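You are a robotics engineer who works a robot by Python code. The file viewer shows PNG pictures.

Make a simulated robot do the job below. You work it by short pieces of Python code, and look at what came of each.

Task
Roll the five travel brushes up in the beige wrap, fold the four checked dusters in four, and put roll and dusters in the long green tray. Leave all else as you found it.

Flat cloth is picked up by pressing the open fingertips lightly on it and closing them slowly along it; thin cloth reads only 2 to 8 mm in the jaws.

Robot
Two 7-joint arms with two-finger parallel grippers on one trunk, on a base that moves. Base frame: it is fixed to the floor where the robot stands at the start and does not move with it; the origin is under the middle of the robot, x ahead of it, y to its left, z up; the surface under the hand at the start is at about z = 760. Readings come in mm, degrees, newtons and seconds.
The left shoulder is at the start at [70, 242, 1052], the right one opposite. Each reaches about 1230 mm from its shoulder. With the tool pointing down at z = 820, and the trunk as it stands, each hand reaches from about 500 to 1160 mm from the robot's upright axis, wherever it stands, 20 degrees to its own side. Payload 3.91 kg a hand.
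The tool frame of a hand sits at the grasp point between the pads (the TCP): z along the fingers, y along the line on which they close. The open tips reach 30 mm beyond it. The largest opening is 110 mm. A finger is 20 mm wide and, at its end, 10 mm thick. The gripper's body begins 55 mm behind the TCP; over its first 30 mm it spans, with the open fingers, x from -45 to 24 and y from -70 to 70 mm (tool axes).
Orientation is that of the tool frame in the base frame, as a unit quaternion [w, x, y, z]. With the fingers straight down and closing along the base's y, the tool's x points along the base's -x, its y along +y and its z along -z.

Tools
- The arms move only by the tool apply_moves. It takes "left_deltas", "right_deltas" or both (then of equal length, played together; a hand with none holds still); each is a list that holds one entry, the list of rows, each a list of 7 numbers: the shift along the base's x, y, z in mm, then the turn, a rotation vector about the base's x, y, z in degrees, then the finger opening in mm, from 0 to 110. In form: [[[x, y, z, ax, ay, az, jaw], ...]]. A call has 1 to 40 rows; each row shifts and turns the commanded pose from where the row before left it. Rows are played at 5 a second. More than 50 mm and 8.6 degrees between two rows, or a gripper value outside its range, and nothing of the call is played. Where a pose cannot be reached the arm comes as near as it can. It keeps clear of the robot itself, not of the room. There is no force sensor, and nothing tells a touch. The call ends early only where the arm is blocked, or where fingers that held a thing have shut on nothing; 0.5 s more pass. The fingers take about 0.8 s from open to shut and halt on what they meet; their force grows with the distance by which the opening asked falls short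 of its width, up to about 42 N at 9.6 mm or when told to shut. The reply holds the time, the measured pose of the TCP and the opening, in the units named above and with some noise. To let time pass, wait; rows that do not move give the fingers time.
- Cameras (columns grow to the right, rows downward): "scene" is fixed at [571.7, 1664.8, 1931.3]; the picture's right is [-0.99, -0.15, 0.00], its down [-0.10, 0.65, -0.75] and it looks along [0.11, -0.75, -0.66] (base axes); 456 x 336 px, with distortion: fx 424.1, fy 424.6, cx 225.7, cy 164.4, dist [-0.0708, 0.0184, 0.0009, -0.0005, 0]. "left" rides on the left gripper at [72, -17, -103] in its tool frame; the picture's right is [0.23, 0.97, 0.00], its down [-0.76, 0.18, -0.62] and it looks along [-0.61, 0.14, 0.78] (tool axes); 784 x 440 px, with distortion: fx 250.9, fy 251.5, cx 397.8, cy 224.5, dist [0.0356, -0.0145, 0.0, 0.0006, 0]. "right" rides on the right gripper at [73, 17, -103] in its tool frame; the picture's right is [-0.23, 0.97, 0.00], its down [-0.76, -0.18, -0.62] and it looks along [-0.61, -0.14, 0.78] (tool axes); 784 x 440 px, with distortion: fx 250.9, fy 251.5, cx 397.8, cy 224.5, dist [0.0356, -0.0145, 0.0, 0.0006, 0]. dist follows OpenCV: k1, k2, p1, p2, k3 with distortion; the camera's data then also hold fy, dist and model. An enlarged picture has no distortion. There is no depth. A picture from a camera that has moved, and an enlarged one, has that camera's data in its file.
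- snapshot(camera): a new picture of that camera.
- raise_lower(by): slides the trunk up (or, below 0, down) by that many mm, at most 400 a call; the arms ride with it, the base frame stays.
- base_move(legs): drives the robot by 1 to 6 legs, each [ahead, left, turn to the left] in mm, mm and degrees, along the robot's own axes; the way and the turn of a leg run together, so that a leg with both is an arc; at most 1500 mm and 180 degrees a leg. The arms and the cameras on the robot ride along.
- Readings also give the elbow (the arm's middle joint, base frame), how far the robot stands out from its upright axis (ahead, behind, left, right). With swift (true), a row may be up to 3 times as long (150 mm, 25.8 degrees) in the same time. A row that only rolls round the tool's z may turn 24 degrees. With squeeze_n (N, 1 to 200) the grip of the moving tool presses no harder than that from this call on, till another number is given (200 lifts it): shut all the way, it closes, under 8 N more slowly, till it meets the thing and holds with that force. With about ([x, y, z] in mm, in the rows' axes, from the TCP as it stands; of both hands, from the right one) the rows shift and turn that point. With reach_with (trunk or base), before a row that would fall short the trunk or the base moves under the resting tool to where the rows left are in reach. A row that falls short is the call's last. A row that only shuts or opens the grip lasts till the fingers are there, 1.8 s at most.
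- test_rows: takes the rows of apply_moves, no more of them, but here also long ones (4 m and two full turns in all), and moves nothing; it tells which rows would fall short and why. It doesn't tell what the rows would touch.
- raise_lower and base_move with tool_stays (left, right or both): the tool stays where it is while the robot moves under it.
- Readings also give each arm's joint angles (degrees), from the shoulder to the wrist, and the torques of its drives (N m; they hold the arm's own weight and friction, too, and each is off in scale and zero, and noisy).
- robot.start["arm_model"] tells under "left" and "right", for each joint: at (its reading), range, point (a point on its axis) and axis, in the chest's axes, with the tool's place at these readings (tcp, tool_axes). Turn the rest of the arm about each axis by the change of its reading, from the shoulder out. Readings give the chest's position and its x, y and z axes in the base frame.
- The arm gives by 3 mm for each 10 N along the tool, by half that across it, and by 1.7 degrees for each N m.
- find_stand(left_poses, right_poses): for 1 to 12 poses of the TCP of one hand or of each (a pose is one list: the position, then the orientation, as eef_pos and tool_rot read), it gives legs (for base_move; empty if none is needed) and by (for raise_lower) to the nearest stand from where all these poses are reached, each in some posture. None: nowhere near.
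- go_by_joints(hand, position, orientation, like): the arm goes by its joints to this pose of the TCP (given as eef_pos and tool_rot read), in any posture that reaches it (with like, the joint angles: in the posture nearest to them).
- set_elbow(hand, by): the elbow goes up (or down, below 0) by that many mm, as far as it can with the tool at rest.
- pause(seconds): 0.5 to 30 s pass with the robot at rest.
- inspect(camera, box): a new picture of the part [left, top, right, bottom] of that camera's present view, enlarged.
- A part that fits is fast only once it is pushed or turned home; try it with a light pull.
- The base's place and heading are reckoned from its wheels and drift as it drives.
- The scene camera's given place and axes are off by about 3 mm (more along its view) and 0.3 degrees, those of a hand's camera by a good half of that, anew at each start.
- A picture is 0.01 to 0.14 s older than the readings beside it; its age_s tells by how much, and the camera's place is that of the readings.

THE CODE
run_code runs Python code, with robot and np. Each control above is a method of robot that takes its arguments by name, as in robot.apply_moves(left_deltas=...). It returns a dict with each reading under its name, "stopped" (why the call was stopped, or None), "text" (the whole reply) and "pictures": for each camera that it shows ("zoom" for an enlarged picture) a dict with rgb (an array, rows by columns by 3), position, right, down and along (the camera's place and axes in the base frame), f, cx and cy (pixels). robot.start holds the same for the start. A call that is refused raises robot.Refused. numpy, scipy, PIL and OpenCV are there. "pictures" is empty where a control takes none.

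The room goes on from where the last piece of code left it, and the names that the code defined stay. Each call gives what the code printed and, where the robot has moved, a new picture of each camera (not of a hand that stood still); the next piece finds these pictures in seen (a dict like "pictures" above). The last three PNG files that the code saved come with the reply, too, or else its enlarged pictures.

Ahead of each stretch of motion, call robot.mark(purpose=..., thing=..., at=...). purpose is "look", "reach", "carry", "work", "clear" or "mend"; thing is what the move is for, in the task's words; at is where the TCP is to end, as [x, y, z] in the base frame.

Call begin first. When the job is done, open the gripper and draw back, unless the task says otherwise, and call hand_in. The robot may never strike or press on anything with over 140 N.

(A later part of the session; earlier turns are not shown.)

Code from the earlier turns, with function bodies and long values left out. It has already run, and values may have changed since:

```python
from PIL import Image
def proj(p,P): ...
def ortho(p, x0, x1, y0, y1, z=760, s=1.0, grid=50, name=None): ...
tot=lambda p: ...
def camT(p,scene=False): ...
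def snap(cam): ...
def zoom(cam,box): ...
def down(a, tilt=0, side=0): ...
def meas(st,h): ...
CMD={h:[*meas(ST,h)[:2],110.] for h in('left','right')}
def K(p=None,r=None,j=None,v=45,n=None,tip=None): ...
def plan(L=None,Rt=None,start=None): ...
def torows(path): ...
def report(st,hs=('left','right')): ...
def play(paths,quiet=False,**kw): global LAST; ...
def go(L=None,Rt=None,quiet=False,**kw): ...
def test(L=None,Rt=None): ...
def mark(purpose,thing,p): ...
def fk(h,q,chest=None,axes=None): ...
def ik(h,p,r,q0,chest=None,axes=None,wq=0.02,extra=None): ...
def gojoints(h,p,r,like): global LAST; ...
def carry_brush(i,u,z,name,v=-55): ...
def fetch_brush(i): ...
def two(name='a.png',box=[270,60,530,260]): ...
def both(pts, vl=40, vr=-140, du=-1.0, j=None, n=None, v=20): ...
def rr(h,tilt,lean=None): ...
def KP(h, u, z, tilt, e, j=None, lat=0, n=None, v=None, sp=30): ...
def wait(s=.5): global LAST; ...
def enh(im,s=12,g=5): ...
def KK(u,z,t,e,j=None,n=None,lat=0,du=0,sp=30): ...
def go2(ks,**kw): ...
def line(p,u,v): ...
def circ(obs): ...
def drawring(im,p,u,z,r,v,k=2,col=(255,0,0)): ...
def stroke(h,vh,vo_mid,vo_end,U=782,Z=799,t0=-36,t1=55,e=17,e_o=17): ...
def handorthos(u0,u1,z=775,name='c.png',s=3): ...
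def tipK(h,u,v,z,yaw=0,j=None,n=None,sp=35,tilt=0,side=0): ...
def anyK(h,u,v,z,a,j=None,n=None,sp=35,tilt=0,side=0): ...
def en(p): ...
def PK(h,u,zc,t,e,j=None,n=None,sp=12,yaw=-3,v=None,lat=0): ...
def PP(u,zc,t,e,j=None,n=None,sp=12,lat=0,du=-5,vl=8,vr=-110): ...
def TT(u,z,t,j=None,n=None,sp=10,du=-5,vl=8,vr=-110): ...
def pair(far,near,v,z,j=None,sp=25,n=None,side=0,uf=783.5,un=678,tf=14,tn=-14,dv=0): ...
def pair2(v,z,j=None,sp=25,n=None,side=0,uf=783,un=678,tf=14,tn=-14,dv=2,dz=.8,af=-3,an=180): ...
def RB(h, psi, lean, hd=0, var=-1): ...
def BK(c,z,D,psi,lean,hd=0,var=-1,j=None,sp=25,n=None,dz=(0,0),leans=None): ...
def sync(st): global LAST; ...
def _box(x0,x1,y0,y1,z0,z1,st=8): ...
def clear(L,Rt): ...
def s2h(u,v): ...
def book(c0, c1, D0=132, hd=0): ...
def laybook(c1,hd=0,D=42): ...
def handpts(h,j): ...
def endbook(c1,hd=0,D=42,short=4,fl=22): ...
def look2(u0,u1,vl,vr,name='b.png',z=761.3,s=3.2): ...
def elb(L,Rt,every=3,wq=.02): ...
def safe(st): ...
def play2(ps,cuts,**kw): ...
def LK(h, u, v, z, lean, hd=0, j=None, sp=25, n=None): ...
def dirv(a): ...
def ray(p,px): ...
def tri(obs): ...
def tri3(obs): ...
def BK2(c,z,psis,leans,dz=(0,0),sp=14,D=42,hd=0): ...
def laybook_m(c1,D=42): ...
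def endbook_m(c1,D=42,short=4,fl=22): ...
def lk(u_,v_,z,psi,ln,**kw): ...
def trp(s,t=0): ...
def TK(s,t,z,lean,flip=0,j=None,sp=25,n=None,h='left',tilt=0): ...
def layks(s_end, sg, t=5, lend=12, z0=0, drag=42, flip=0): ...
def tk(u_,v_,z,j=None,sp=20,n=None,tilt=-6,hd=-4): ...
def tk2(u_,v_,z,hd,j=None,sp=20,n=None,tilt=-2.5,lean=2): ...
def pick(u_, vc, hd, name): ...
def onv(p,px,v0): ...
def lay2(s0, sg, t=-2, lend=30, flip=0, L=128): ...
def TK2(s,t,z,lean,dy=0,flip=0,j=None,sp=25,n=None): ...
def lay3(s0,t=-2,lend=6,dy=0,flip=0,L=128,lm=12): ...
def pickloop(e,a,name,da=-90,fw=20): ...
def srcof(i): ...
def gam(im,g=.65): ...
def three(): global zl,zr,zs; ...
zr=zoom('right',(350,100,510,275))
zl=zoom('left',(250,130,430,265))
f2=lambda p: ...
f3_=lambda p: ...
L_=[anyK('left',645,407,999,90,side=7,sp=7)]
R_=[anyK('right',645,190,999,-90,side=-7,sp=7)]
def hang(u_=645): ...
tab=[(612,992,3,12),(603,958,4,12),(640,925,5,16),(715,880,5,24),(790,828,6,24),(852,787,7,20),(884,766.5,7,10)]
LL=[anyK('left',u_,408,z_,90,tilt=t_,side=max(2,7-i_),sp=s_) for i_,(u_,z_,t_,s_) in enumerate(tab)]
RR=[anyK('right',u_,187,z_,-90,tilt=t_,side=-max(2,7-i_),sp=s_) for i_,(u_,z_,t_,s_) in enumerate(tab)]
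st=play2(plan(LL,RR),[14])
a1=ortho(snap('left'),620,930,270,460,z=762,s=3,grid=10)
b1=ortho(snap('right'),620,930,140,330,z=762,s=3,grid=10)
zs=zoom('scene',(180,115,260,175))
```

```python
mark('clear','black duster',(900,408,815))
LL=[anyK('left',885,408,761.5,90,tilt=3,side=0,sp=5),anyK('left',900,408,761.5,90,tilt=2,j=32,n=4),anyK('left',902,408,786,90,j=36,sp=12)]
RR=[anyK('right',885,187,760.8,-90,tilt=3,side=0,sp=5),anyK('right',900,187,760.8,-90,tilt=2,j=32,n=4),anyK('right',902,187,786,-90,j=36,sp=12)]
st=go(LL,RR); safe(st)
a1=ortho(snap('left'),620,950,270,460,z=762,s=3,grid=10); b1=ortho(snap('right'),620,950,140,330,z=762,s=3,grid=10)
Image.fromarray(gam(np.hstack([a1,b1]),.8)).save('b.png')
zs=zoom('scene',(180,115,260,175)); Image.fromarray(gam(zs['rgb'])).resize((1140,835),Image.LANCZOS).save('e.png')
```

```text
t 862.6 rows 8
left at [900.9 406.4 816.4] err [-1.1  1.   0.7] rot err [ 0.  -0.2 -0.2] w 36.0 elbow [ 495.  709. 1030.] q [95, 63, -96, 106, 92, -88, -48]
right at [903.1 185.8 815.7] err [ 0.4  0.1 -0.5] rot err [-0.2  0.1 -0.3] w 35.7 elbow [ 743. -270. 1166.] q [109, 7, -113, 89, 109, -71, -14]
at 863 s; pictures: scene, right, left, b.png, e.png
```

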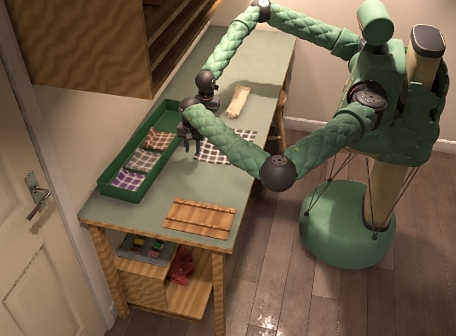

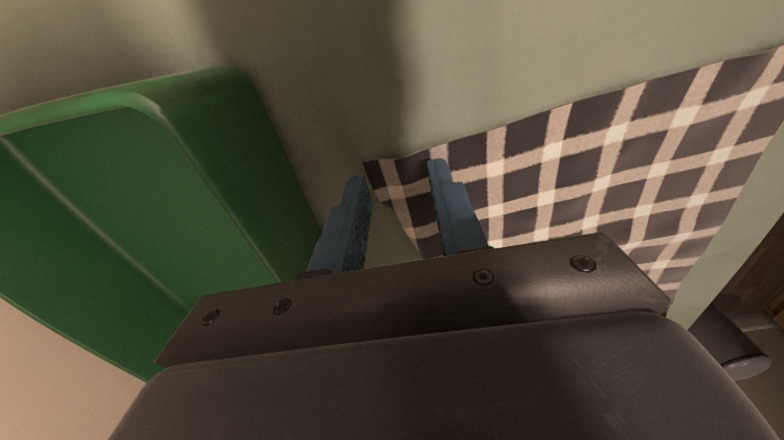

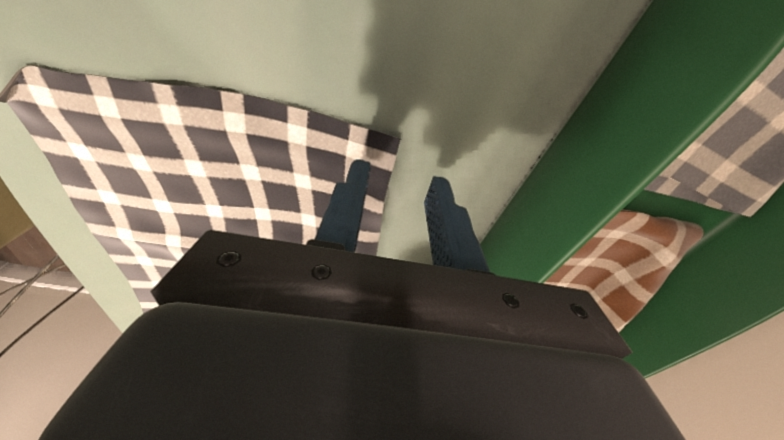

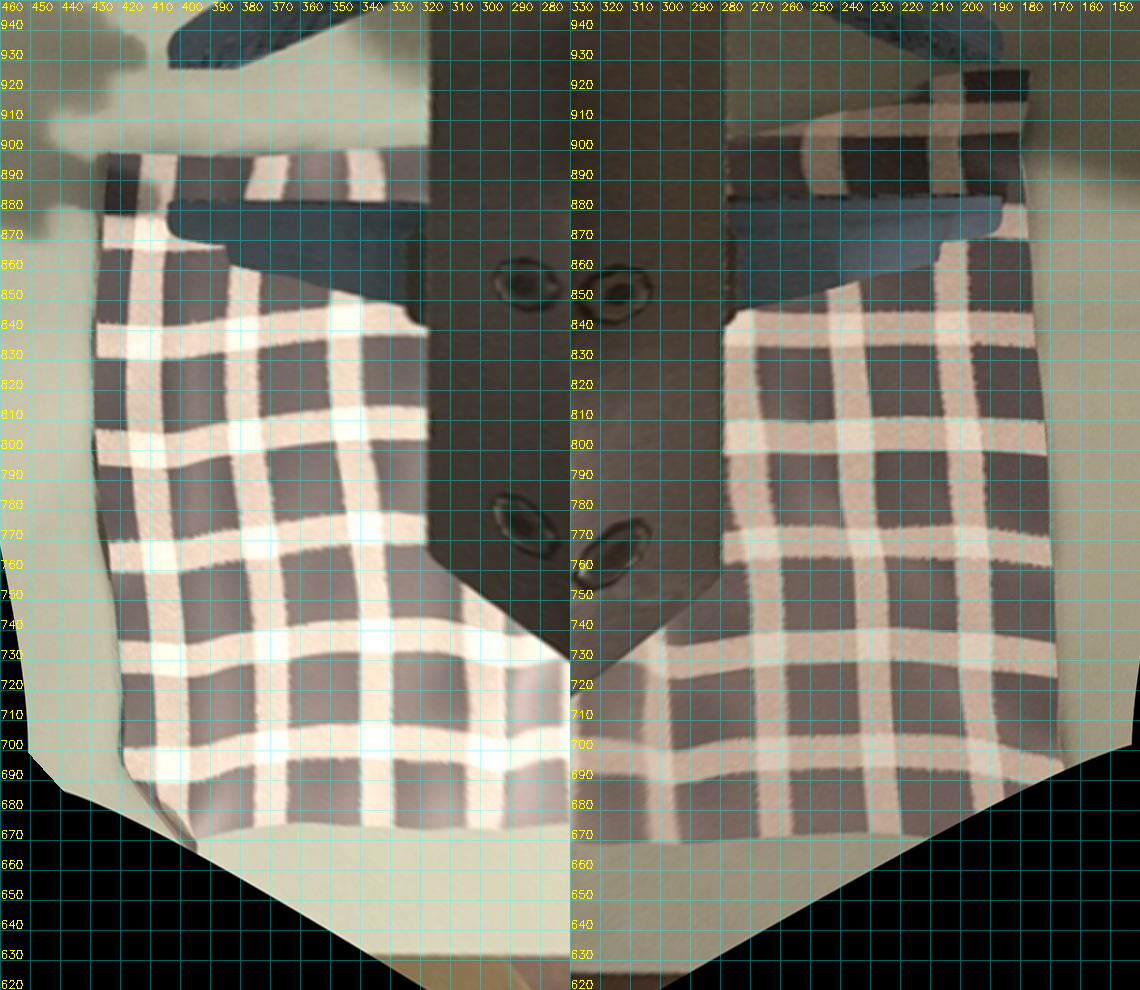

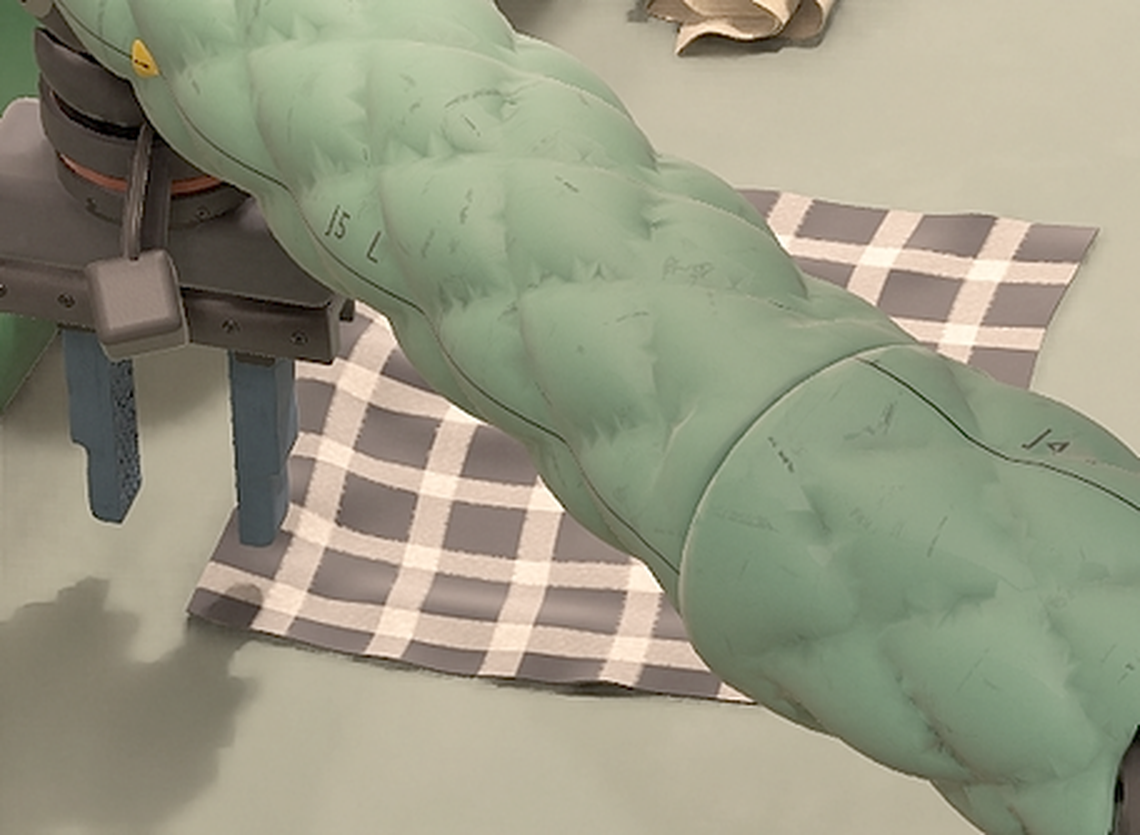

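```python
ck=np.array([800.,300.])
mark('reach','black duster',(800,364,820))
ks=[BK((860,299),802,190,0,0,0,j=36,sp=25),BK(ck,790,128,0,0,0,j=36,sp=22)]
clear([k[0] for k in ks],[k[1] for k in ks])
st=go2(ks); safe(st)
a1=ortho(snap('left'),650,950,290,450,z=762,s=3.3,grid=10); b1=ortho(snap('right'),650,950,150,310,z=762,s=3.3,grid=10)
Image.fromarray(gam(np.hstack([a1,b1]),.85)).save('b.png')
Image.fromarray(gam(zoom('left',(480,60,780,260))['rgb'])).resize((1176,664),Image.LANCZOS).save('c.png')
Image.fromarray(gam(zoom('left',(100,20,300,160))['rgb'])).resize((1176,664),Image.LANCZOS).save('d.png')
```

```text
gap [112, 100, 85, 69, 49, 31, 19]
low [786, 794, 801, 801, 797, 793, 790]
t 864.2 rows 6
left at [798.7 362.8 820.7] err [-1.3  1.4  1. ] rot err [ 0.  -0.2 -0.2] w 36.0 elbow [ 455.  731. 1028.] q [96, 67, -96, 121, 91, -89, -38]
right at [800.9 235.1 820.1] err [ 0.2  0.4 -0.1] rot err [-0.2  0.1 -0.3] w 35.7 elbow [ 734. -235. 1192.] q [111, 3, -112, 98, 109, -68, -2]
at 864 s; pictures: scene, right, left, b.png, c.png, d.png
```

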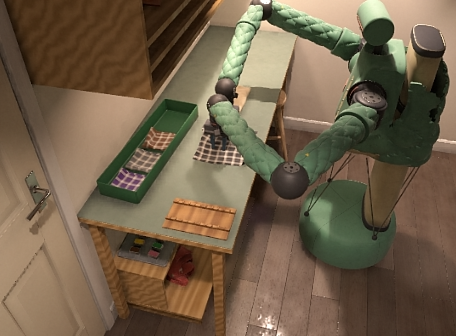

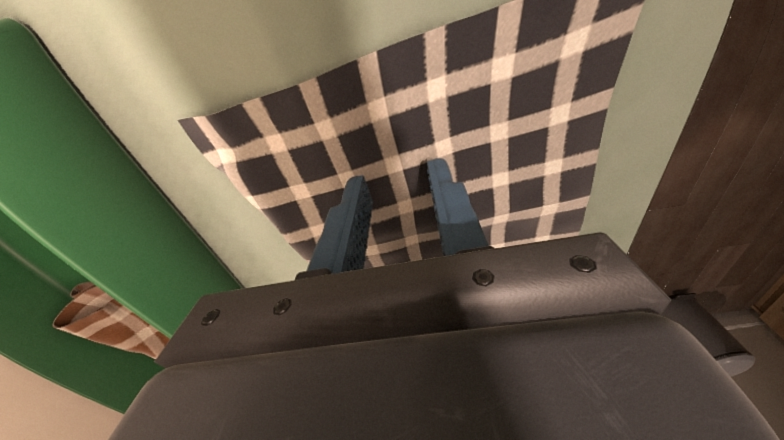

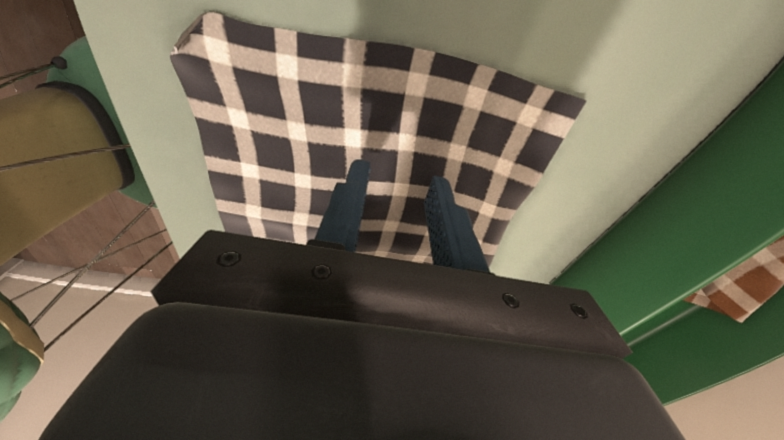

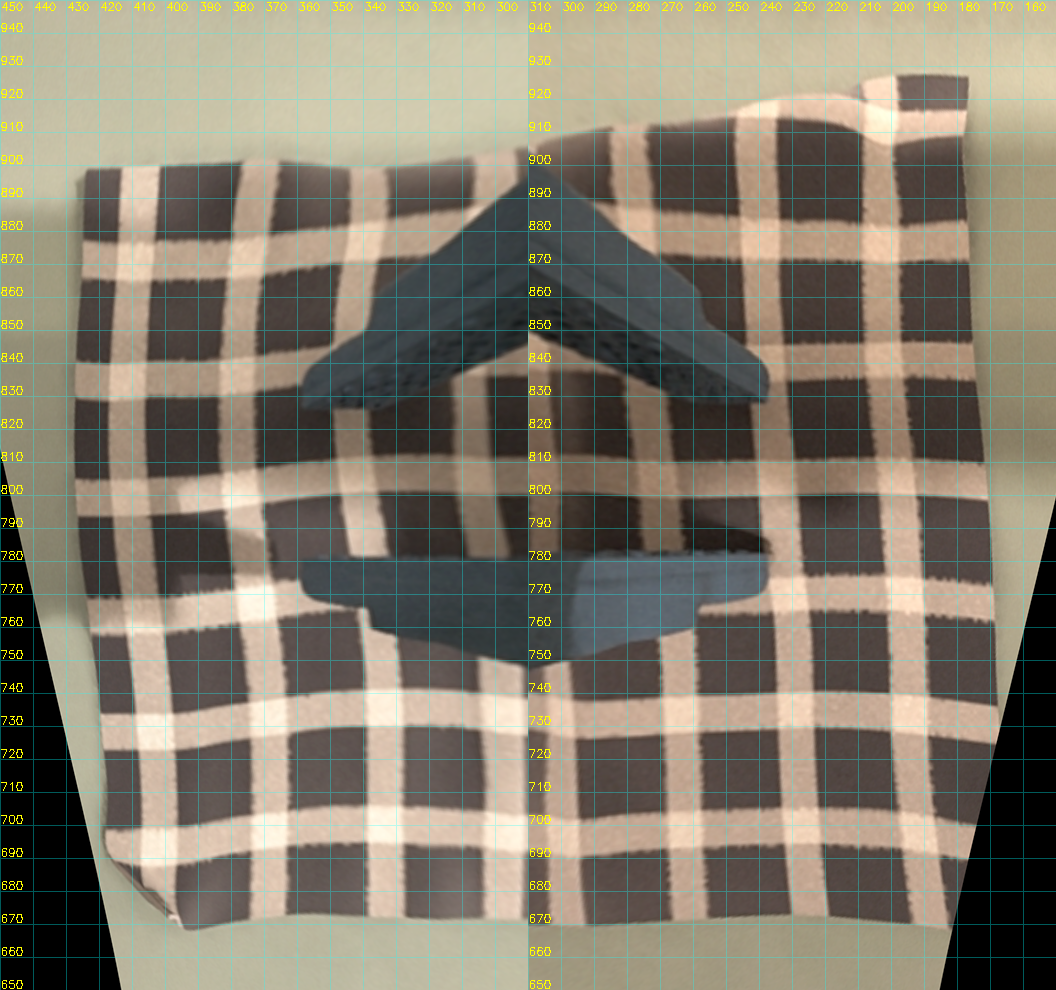

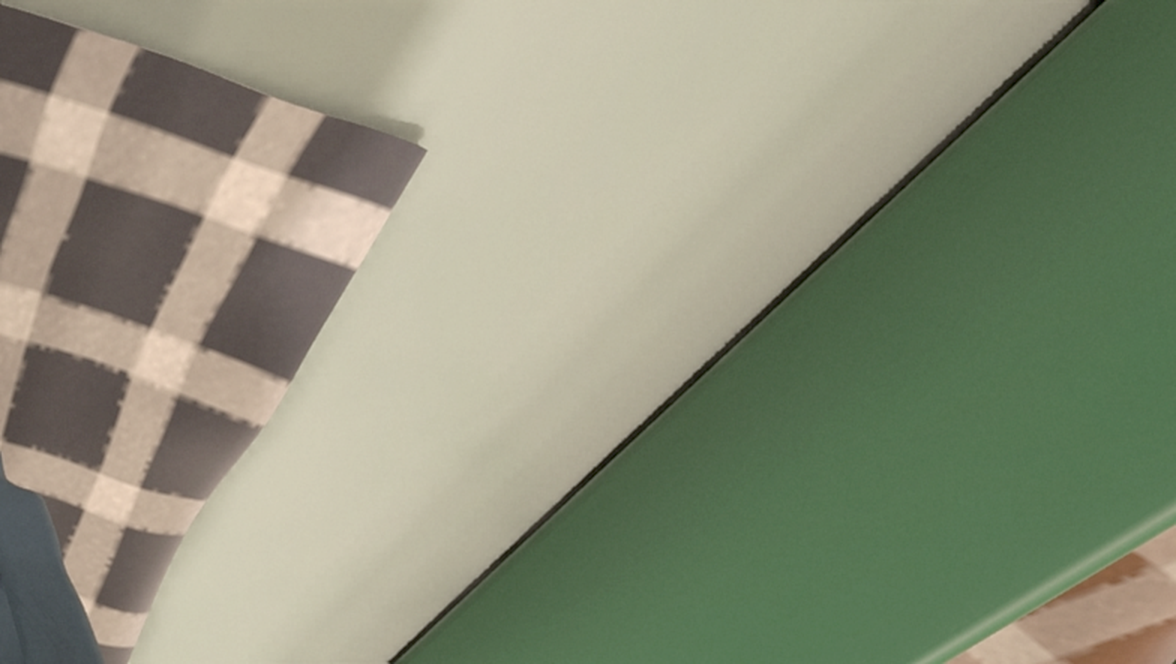

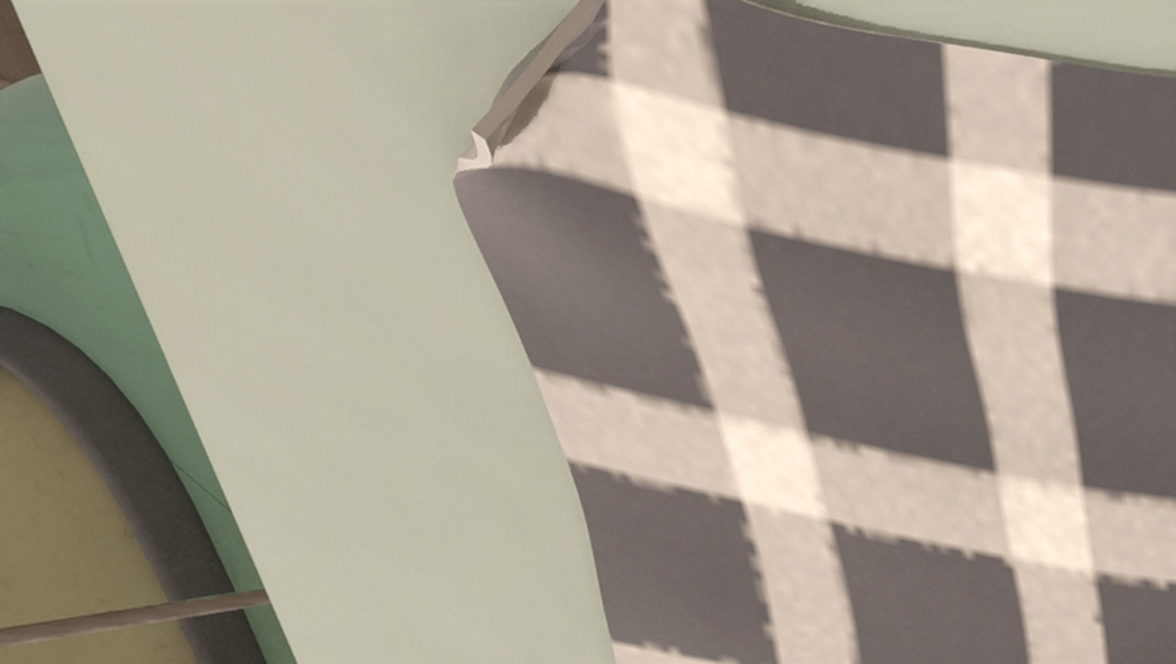

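```python
def B2(z_,j=None,sp=13,n=None):
    return (anyK('left',799.8,364,z_,90,j=j,sp=sp,n=n),anyK('right',798.7,236,z_,-90,j=j,sp=sp,n=n))
mark('reach','black duster',(799,364,789))
st=go2([B2(759.1,j=36)])
mark('work','black duster',(799,364,789))
for h in CMD: CMD[h][2]=34
st=go([K(j=1,n=8)],[K(j=1,n=8)])
print(st['left_width'],st['right_width'])
ks=[BK((798,300),785,128,0,0,0,sp=14),BK((790,300),845,128,0,3,0,sp=22),BK((780,304),900,128,0,6,0,sp=20)]
elb([k[0] for k in ks],[k[1] for k in ks],every=3)
Image.fromarray(gam(zoom('left',(300,60,520,260))['rgb'])).resize((1176,664),Image.LANCZOS).save('c.png')
Image.fromarray(gam(zoom('right',(280,60,500,260))['rgb'])).resize((1176,664),Image.LANCZOS).save('d.png')
```

```text
t 865.3 rows 3
left at [798.5 363.2 791.2] err [-1.3  1.8  2.4] rot err [ 0.  -0.2 -0.2] w 36.0 elbow [ 456.  731. 1017.] q [94, 67, -96, 120, 89, -86, -38]
right at [798.9 235.3 791.4] err [-0.5  0.6  2.1] rot err [-0.3 -0.  -0.3] w 35.7 elbow [ 740. -228. 1177.] q [110, 3, -113, 98, 108, -66, -2]
t 872.7 rows 8
left at [798.6 362.8 791.2] err [-1.2  1.4  2.4] rot err [ 0.1 -0.2 -0.3] w 2.0 elbow [ 456.  730. 1017.] q [93, 67, -96, 120, 89, -87, -38]
right at [799.5 235.2 791.4] err [0.1 0.5 2.1] rot err [-0.3 -0.  -0.3] w 2.0 elbow [ 740. -229. 1176.] q [110, 3, -113, 98, 108, -67, -2]
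2.0 2.0
left 0 [800. 361. 789.] elbow [ 461.  728. 1014.] wrist [800. 361. 979.] [93, 67, -96, 119, 89, -86, -39] 0.0
left 3 [796. 361. 833.] elbow [ 454.  731. 1027.] wrist [ 792.  361. 1023.] [96, 67, -95, 120, 91, -89, -38] 0.0
left 6 [784. 362. 896.] elbow [ 441.  736. 1044.] wrist [ 771.  362. 1085.] [100, 69, -92, 122, 94, -92, -37] 0.0
left 8 [777. 365. 930.] elbow [ 431.  739. 1052.] wrist [ 757.  365. 1118.] [102, 70, -90, 123, 95, -93, -37] 0.0
right 0 [799. 235. 789.] elbow [ 742. -226. 1167.] wrist [799. 235. 979.] [109, 2, -113, 97, 108, -67, -3] 0.0
right 3 [797. 235. 834.] elbow [ 733. -232. 1194.] wrist [ 793.  235. 1024.] [112, 3, -111, 97, 109, -69, -3] 0.0
right 6 [785. 236. 896.] elbow [ 716. -239. 1236.] wrist [ 772.  236. 1086.] [116, 4, -109, 99, 110, -71, -1] 0.0
right 8 [778. 239. 930.] elbow [ 705. -239. 1258.] wrist [ 758.  239. 1119.] [119, 4, -107, 100, 111, -72, 0] 0.0
at 873 s; pictures: scene, right, left, c.png, d.png
```

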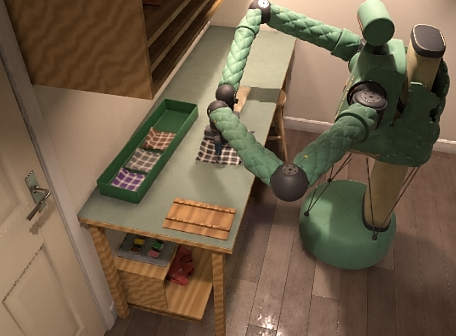

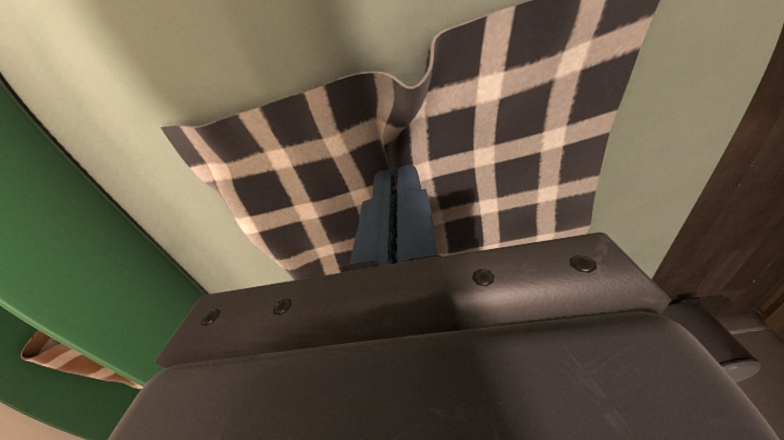

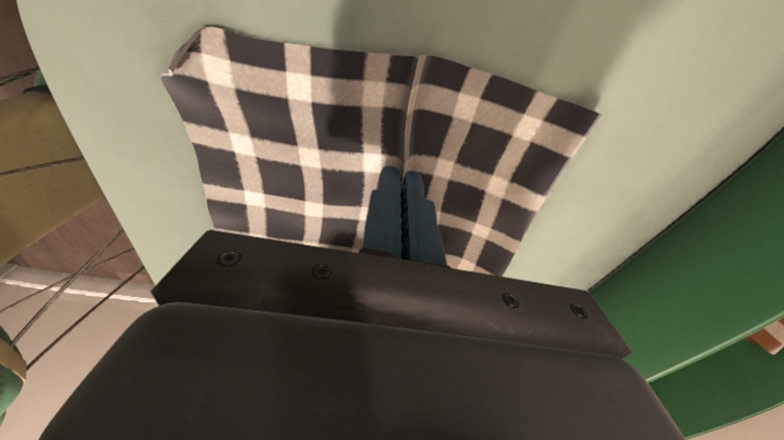

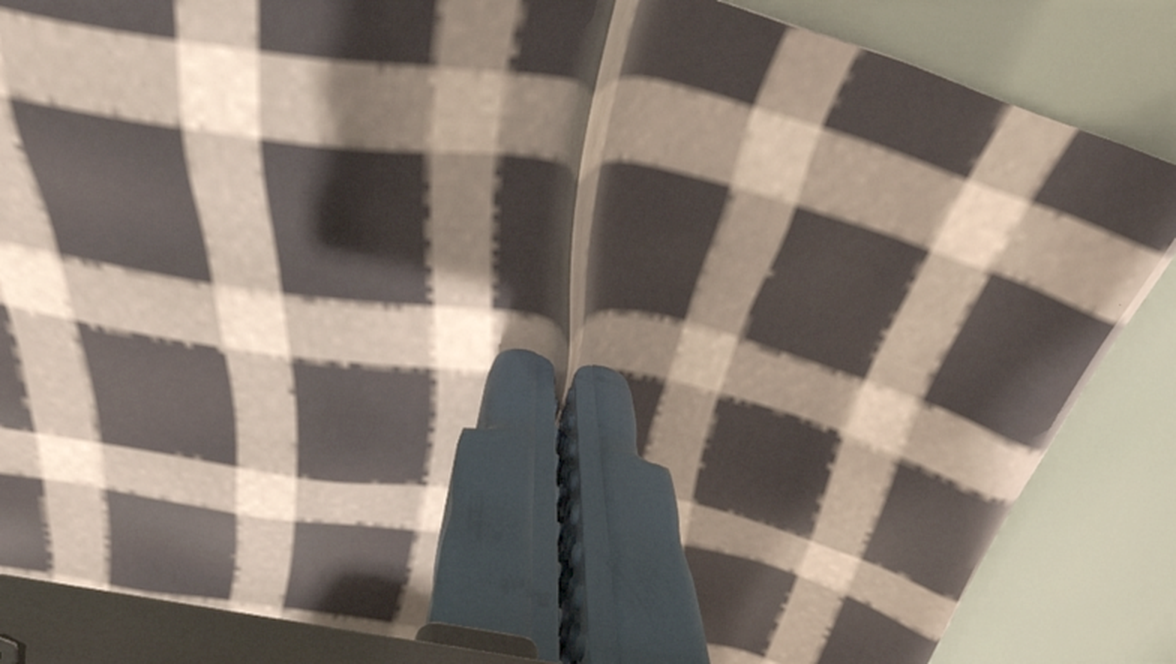

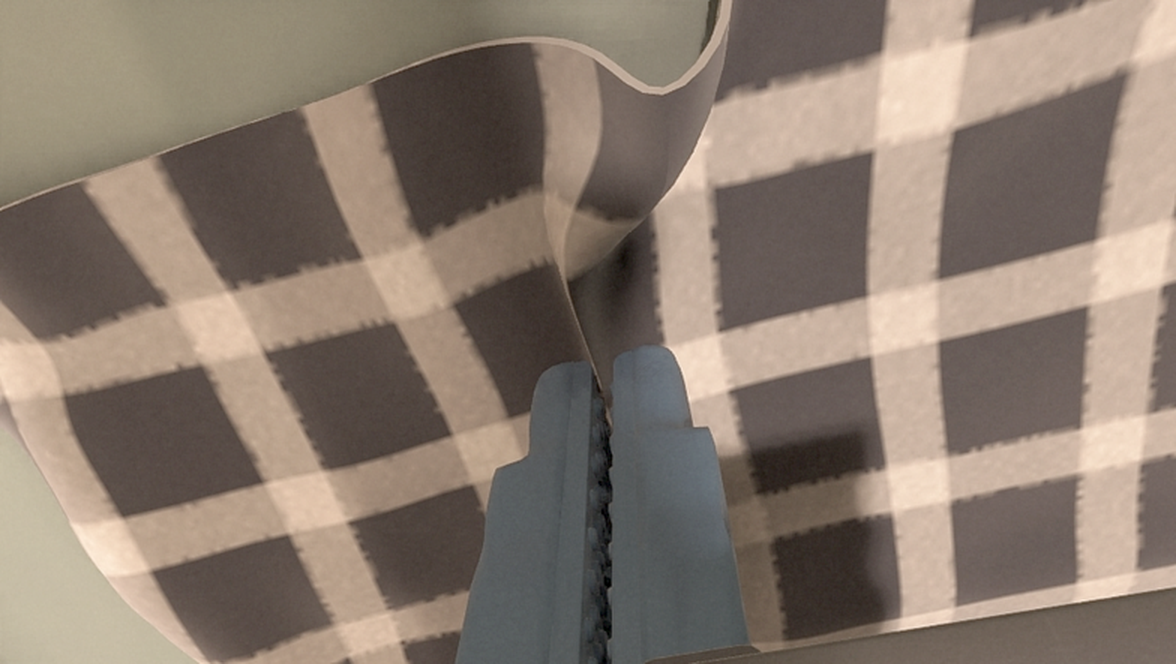

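```python
mark('work','black duster',(777,368,930))
st=go2(ks); safe(st)
def tent(u_=780,v_=304,zc=835):
    sc=snap('scene'); uv=proj(sc,np.array([[u_,v_,zc]]))[0]
    global zs,zl,zr
    zs=zoom('scene',(uv[0]-30,uv[1]-26,uv[0]+30,uv[1]+26)); Image.fromarray(gam(zs['rgb'])).resize((1140,835),Image.LANCZOS).save('e.png')
    zl=zoom('left',(240,0,570,250)); Image.fromarray(gam(zl['rgb'])).resize((1176,664),Image.LANCZOS).save('c.png')
    zr=zoom('right',(230,0,560,250)); Image.fromarray(gam(zr['rgb'])).resize((1176,664),Image.LANCZOS).save('d.png')
tent()
```

```text
t 874.8 rows 8
left at [775.3 367.3 930.5] err [-1.6  1.9  1. ] rot err [ 0.1  0.  -0.2] w 2.0 elbow [ 427.  740. 1057.] q [104, 70, -91, 124, 95, -94, -37]
right at [777.  239.6 930.1] err [-0.6  0.9  0.1] rot err [-0.2 -0.  -0.3] w 2.0 elbow [ 700. -243. 1266.] q [120, 4, -107, 101, 111, -72, 1]
at 876 s; pictures: scene, right, left, e.png, c.png, d.png
```

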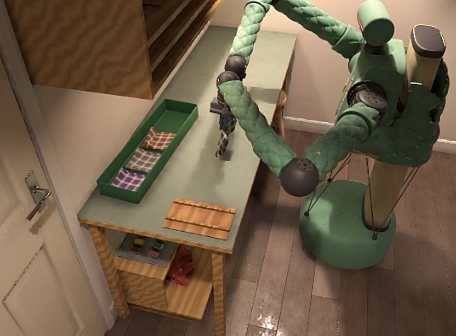

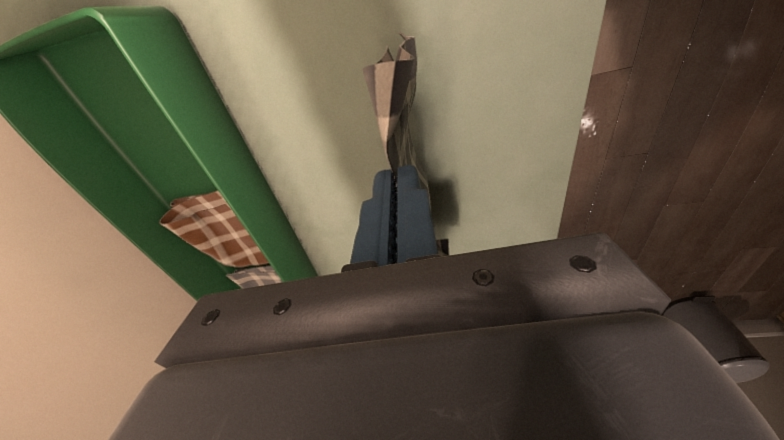

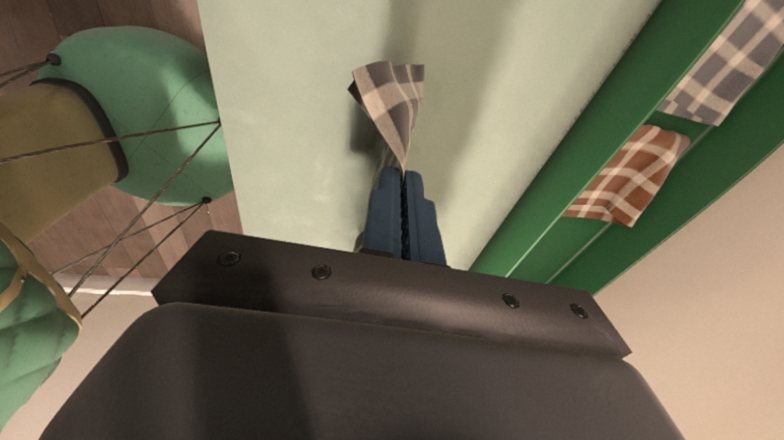

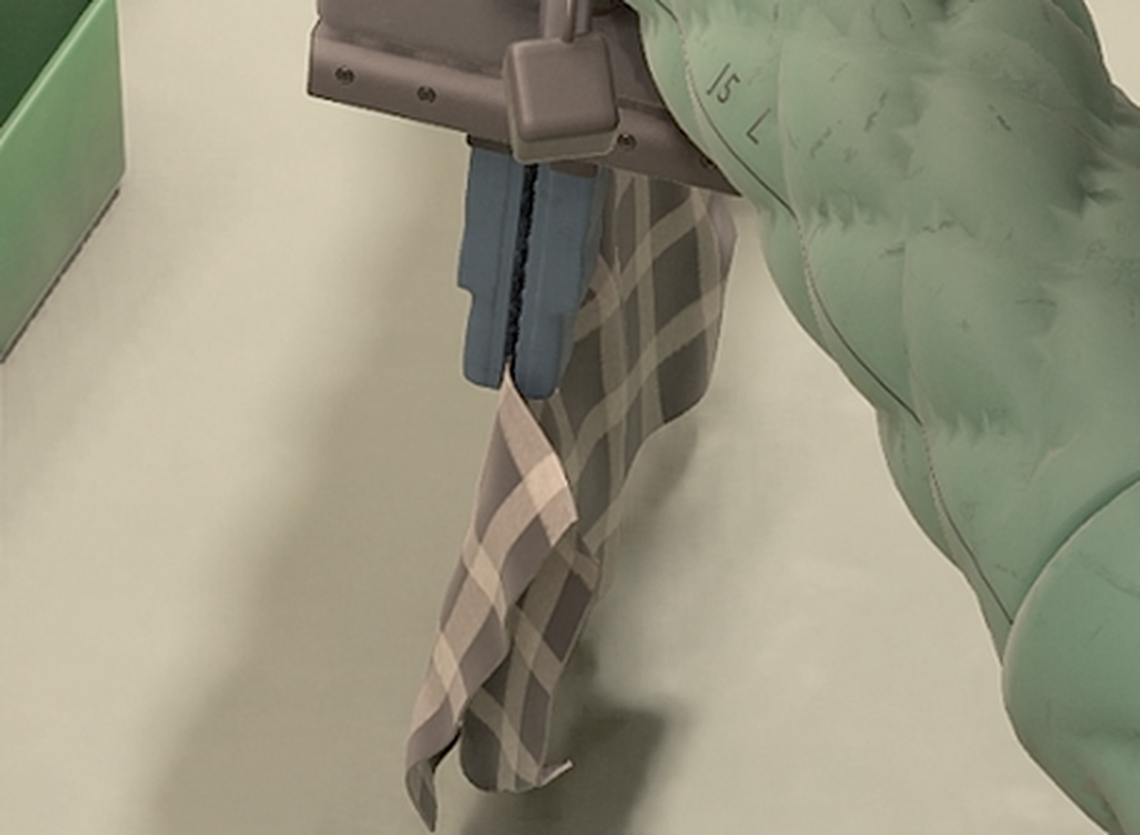

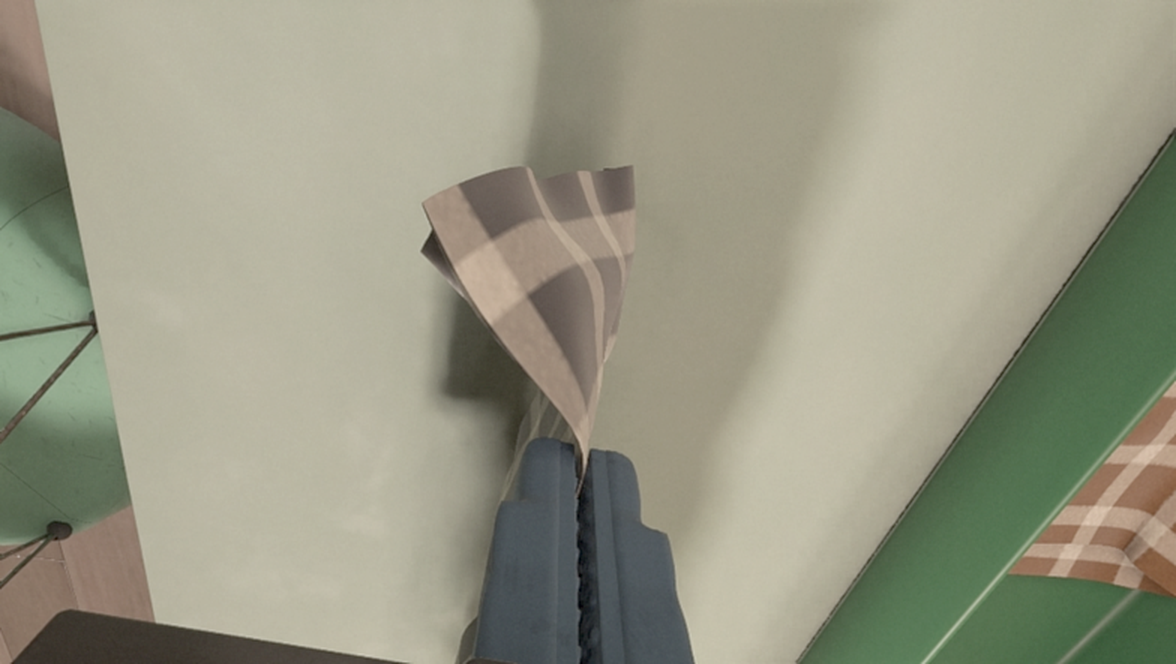

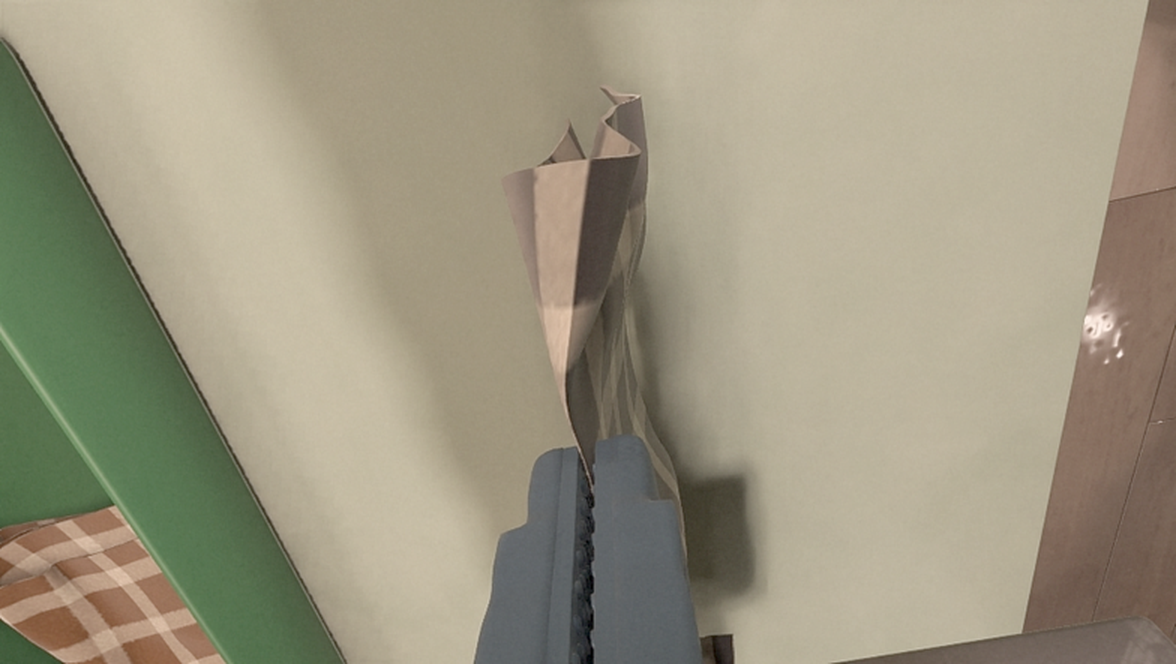

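```python
c1=np.array([820.,432.])
bk=[BK((792,345),902,127,12,14,0,sp=22),BK((808,400),900,111,47,31,0,sp=22),BK(c1,897,72,86,40,0,sp=25),BK(c1,890,44,90,40,0,sp=14)]
ks=bk+laybook_m(c1); A_,B_,kk=endbook_m(c1)
L_=[k[0] for k in ks]+A_; R_=[k[1] for k in ks]+B_
test(L_,R_); clear(L_,R_); elb(L_,R_,every=4)
```

```text
38 every row is in reach
gap [19, 16, 18, 14, 14, 16, 20, 24, 28, 36, 45, 54, 59, 48, 25, 22, 25, 25, 26, 28, 31, 34, 38, 44, 47, 48, 49, 47, 44, 44, 53, 73, 86, 84, 82, 82, 82, 77, 58]
low [899, 899, 899, 899, 898, 896, 895, 894, 894, 893, 893, 892, 891, 889, 882, 876, 868, 859, 848, 836, 824, 810, 798, 785, 775, 768, 765, 764, 765, 773, 785, 798, 811, 805, 799, 790, 781, 774, 769]
left 0 [777. 365. 930.] elbow [ 431.  740. 1055.] wrist [ 757.  365. 1118.] [103, 70, -91, 123, 95, -93, -37] 0.0
left 4 [790. 435. 930.] elbow [ 341.  771. 1031.] wrist [ 732.  467. 1107.] [101, 80, -90, 122, 93, -78, -73] 0.0
left 8 [800. 468. 925.] elbow [ 300.  779. 1018.] wrist [ 739.  549. 1086.] [98, 85, -90, 117, 107, -67, -112] 0.0
left 12 [817. 484. 921.] elbow [ 332.  773. 1017.] wrist [ 799.  602. 1069.] [95, 81, -89, 106, 126, -75, -149] 0.0
left 16 [820. 441. 900.] elbow [ 363.  766. 1015.] wrist [ 820.  563. 1045.] [94, 78, -90, 107, 128, -75, -156] 0.0
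left 20 [820. 376. 877.] elbow [ 402.  753. 1019.] wrist [ 820.  478. 1037.] [94, 74, -92, 112, 119, -72, -146] 0.0
left 24 [820. 326. 855.] elbow [ 441.  737. 1022.] wrist [ 820.  410. 1025.] [95, 69, -93, 115, 111, -72, -138] 0.0
left 28 [820. 313. 850.] elbow [ 452.  732. 1023.] wrist [ 820.  393. 1022.] [95, 68, -94, 115, 110, -72, -136] 0.0
left 32 [820. 297. 842.] elbow [ 490.  711. 1039.] wrist [ 820.  335. 1028.] [98, 63, -97, 117, 100, -79, -128] 0.0
left 36 [820. 262. 813.] elbow [ 570.  652. 1063.] wrist [820. 224. 999.] [101, 52, -104, 118, 88, -93, -116] 0.0
left 38 [820. 251. 801.] elbow [ 603.  620. 1073.] wrist [820. 180. 977.] [101, 47, -107, 117, 85, -99, -112] 0.0
right 0 [778. 239. 930.] elbow [ 704. -239. 1259.] wrist [ 758.  239. 1119.] [119, 4, -108, 100, 111, -72, -1] 0.0
right 4 [791. 303. 930.] elbow [ 704. -207. 1255.] wrist [ 732.  271. 1108.] [119, 1, -107, 100, 97, -62, -16] 0.0
right 8 [801. 338. 925.] elbow [ 721. -223. 1224.] wrist [ 740.  257. 1086.] [115, 2, -106, 101, 87, -49, -37] 0.0
right 12 [818. 369. 921.] elbow [ 752. -243. 1131.] wrist [ 800.  251. 1069.] [104, 5, -98, 95, 97, -43, -79] 0.0
right 16 [821. 361. 897.] elbow [ 762. -265. 1074.] wrist [ 821.  230. 1035.] [98, 7, -95, 95, 100, -42, -94] 0.0
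right 20 [821. 297. 852.] elbow [ 757. -336. 1038.] wrist [821. 157. 980.] [94, 15, -97, 101, 96, -36, -95] 0.0
right 24 [821. 248. 802.] elbow [ 746. -390.  993.] wrist [821.  99. 919.] [89, 20, -98, 105, 94, -30, -99] 0.0
right 28 [821. 233. 796.] elbow [ 741. -405.  988.] wrist [821.  83. 913.] [89, 22, -99, 106, 94, -30, -100] 0.0
right 32 [821. 143. 850.] elbow [ 714. -471. 1047.] wrist [821.  15. 990.] [95, 30, -98, 111, 101, -42, -102] 0.0
right 36 [821.  61. 873.] elbow [ 684. -518. 1085.] wrist [ 821.  -40. 1034.] [101, 35, -99, 114, 104, -52, -105] 0.0
right 38 [821.  41. 877.] elbow [ 677. -525. 1098.] wrist [ 821.  -49. 1044.] [102, 36, -100, 114, 105, -56, -105] 0.0
at 876 s; pictures: scene
```

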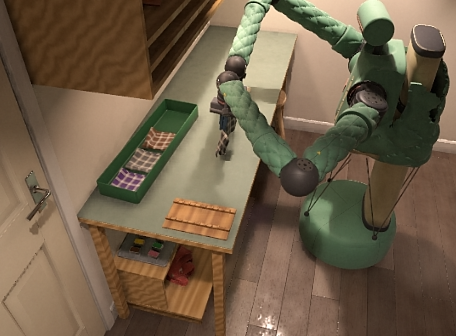

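```python
ps=plan([k[0] for k in bk],[k[1] for k in bk]); print(len(ps['left']))
mark('work','black duster',(820,484,912))
st=play({h:p[:10] for h,p in ps.items()}); safe(st)
tent(812,412,835)
```

```text
15
t 878.7 rows 9
left at [803.1 475.2 924.7] err [-0.7  2.1  0.6] rot err [-0.  -0.1  0. ] w 2.0 elbow [ 296.  779. 1017.] q [96, 85, -87, 116, 111, -68, -120]
right at [805.2 345.9 924.2] err [ 0.7  0.9 -0.4] rot err [-0.1  0.1 -0.2] w 2.0 elbow [ 725. -235. 1214.] q [114, 4, -104, 101, 87, -47, -44]
at 880 s; pictures: scene, right, left, e.png, c.png, d.png
```

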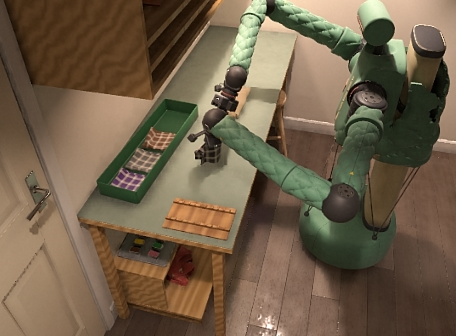

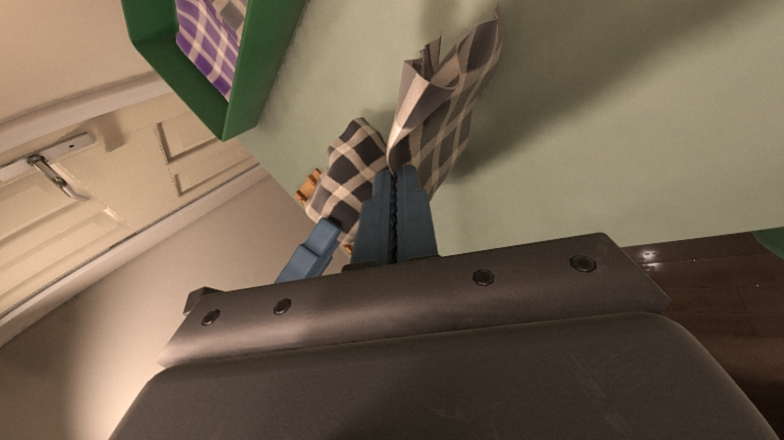

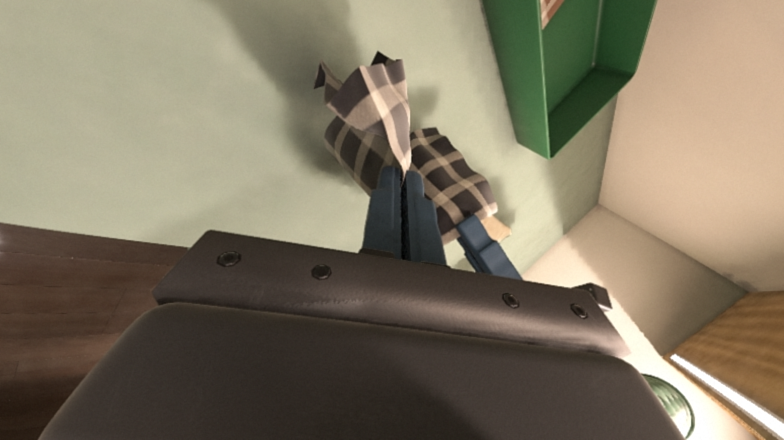

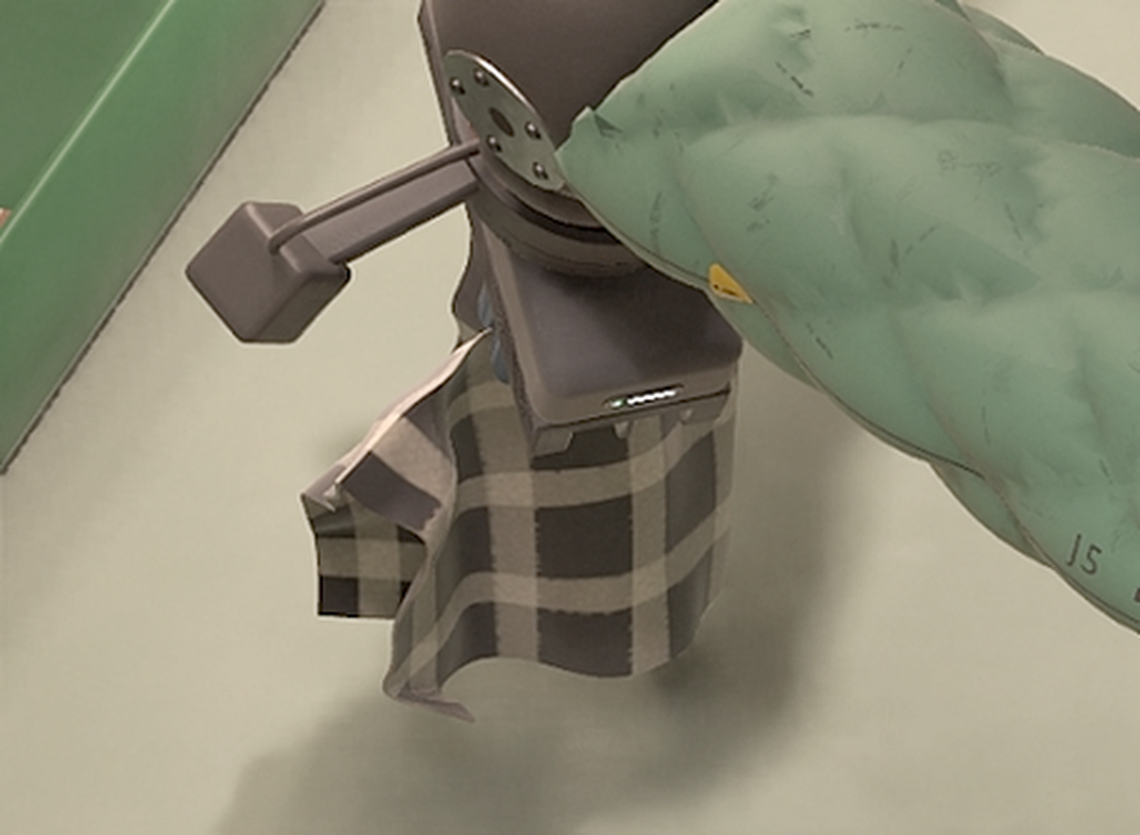

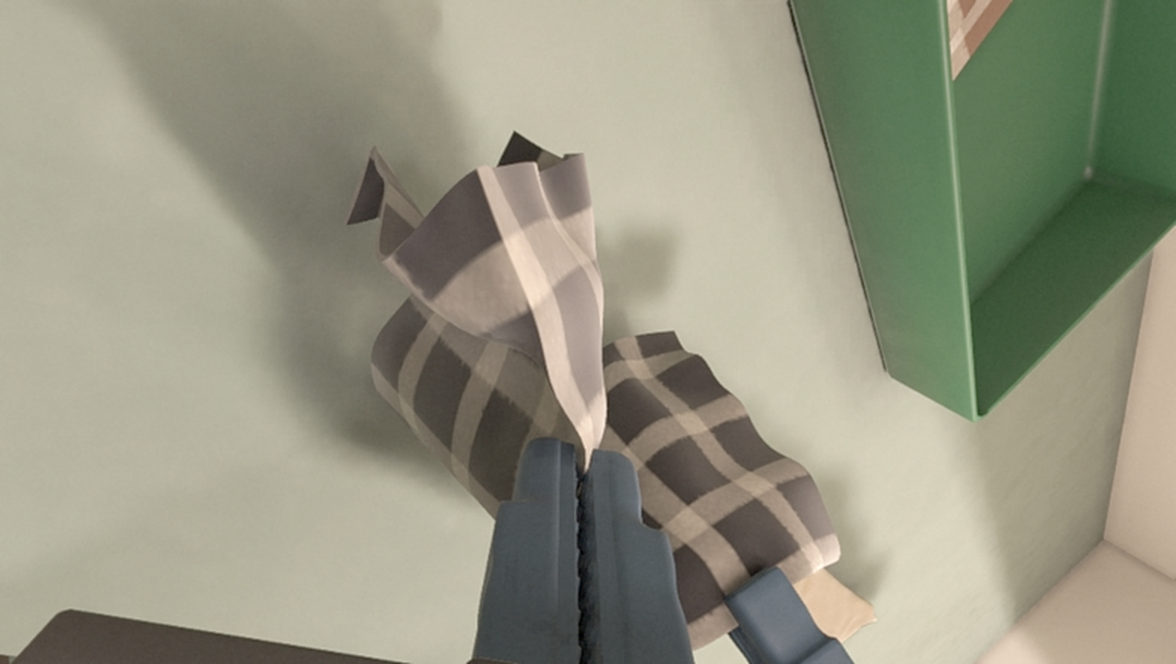

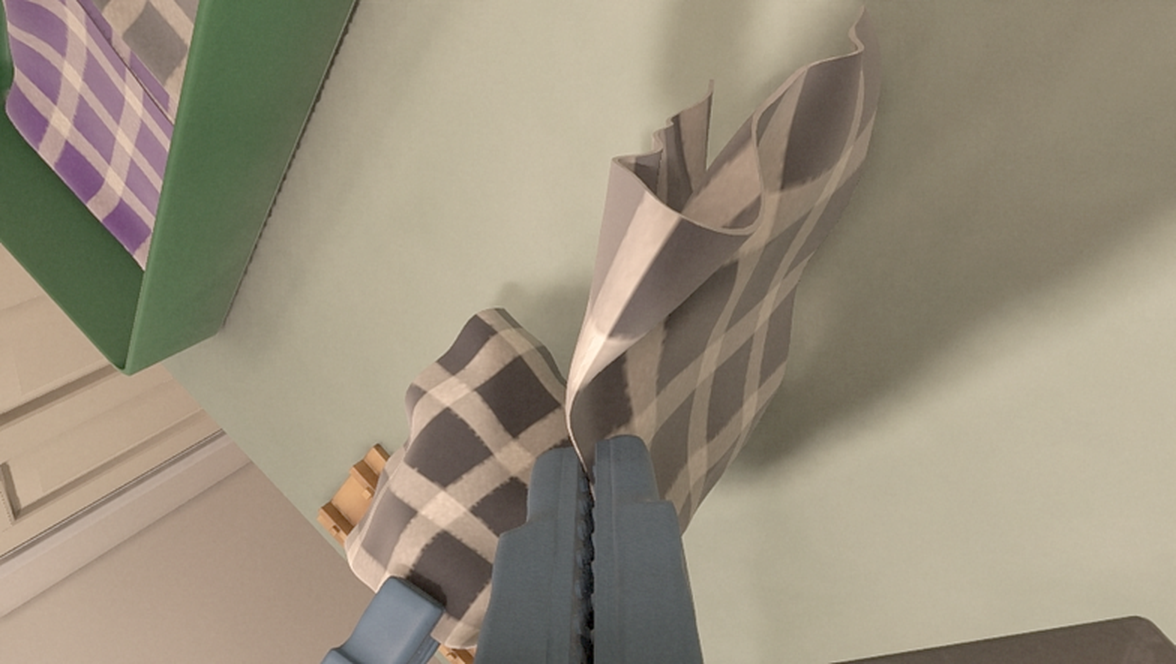

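```python
st=play({h:p[9:] for h,p in ps.items()}); safe(st)
tent(820,432,830)
```

```text
t 881.8 rows 5
left at [818.3 472.3 913.1] err [-1.7  1.6  0.4] rot err [-0.4 -0.1  0.1] w 2.0 elbow [ 344.  771. 1017.] q [94, 80, -88, 106, 128, -78, -157]
right at [819.9 390.2 912.8] err [-0.8  0.8 -0.4] rot err [-0.2 -0.1 -0.3] w 2.0 elbow [ 758. -234. 1105.] q [101, 4, -96, 92, 101, -45, -92]
at 883 s; pictures: scene, right, left, e.png, c.png, d.png
```

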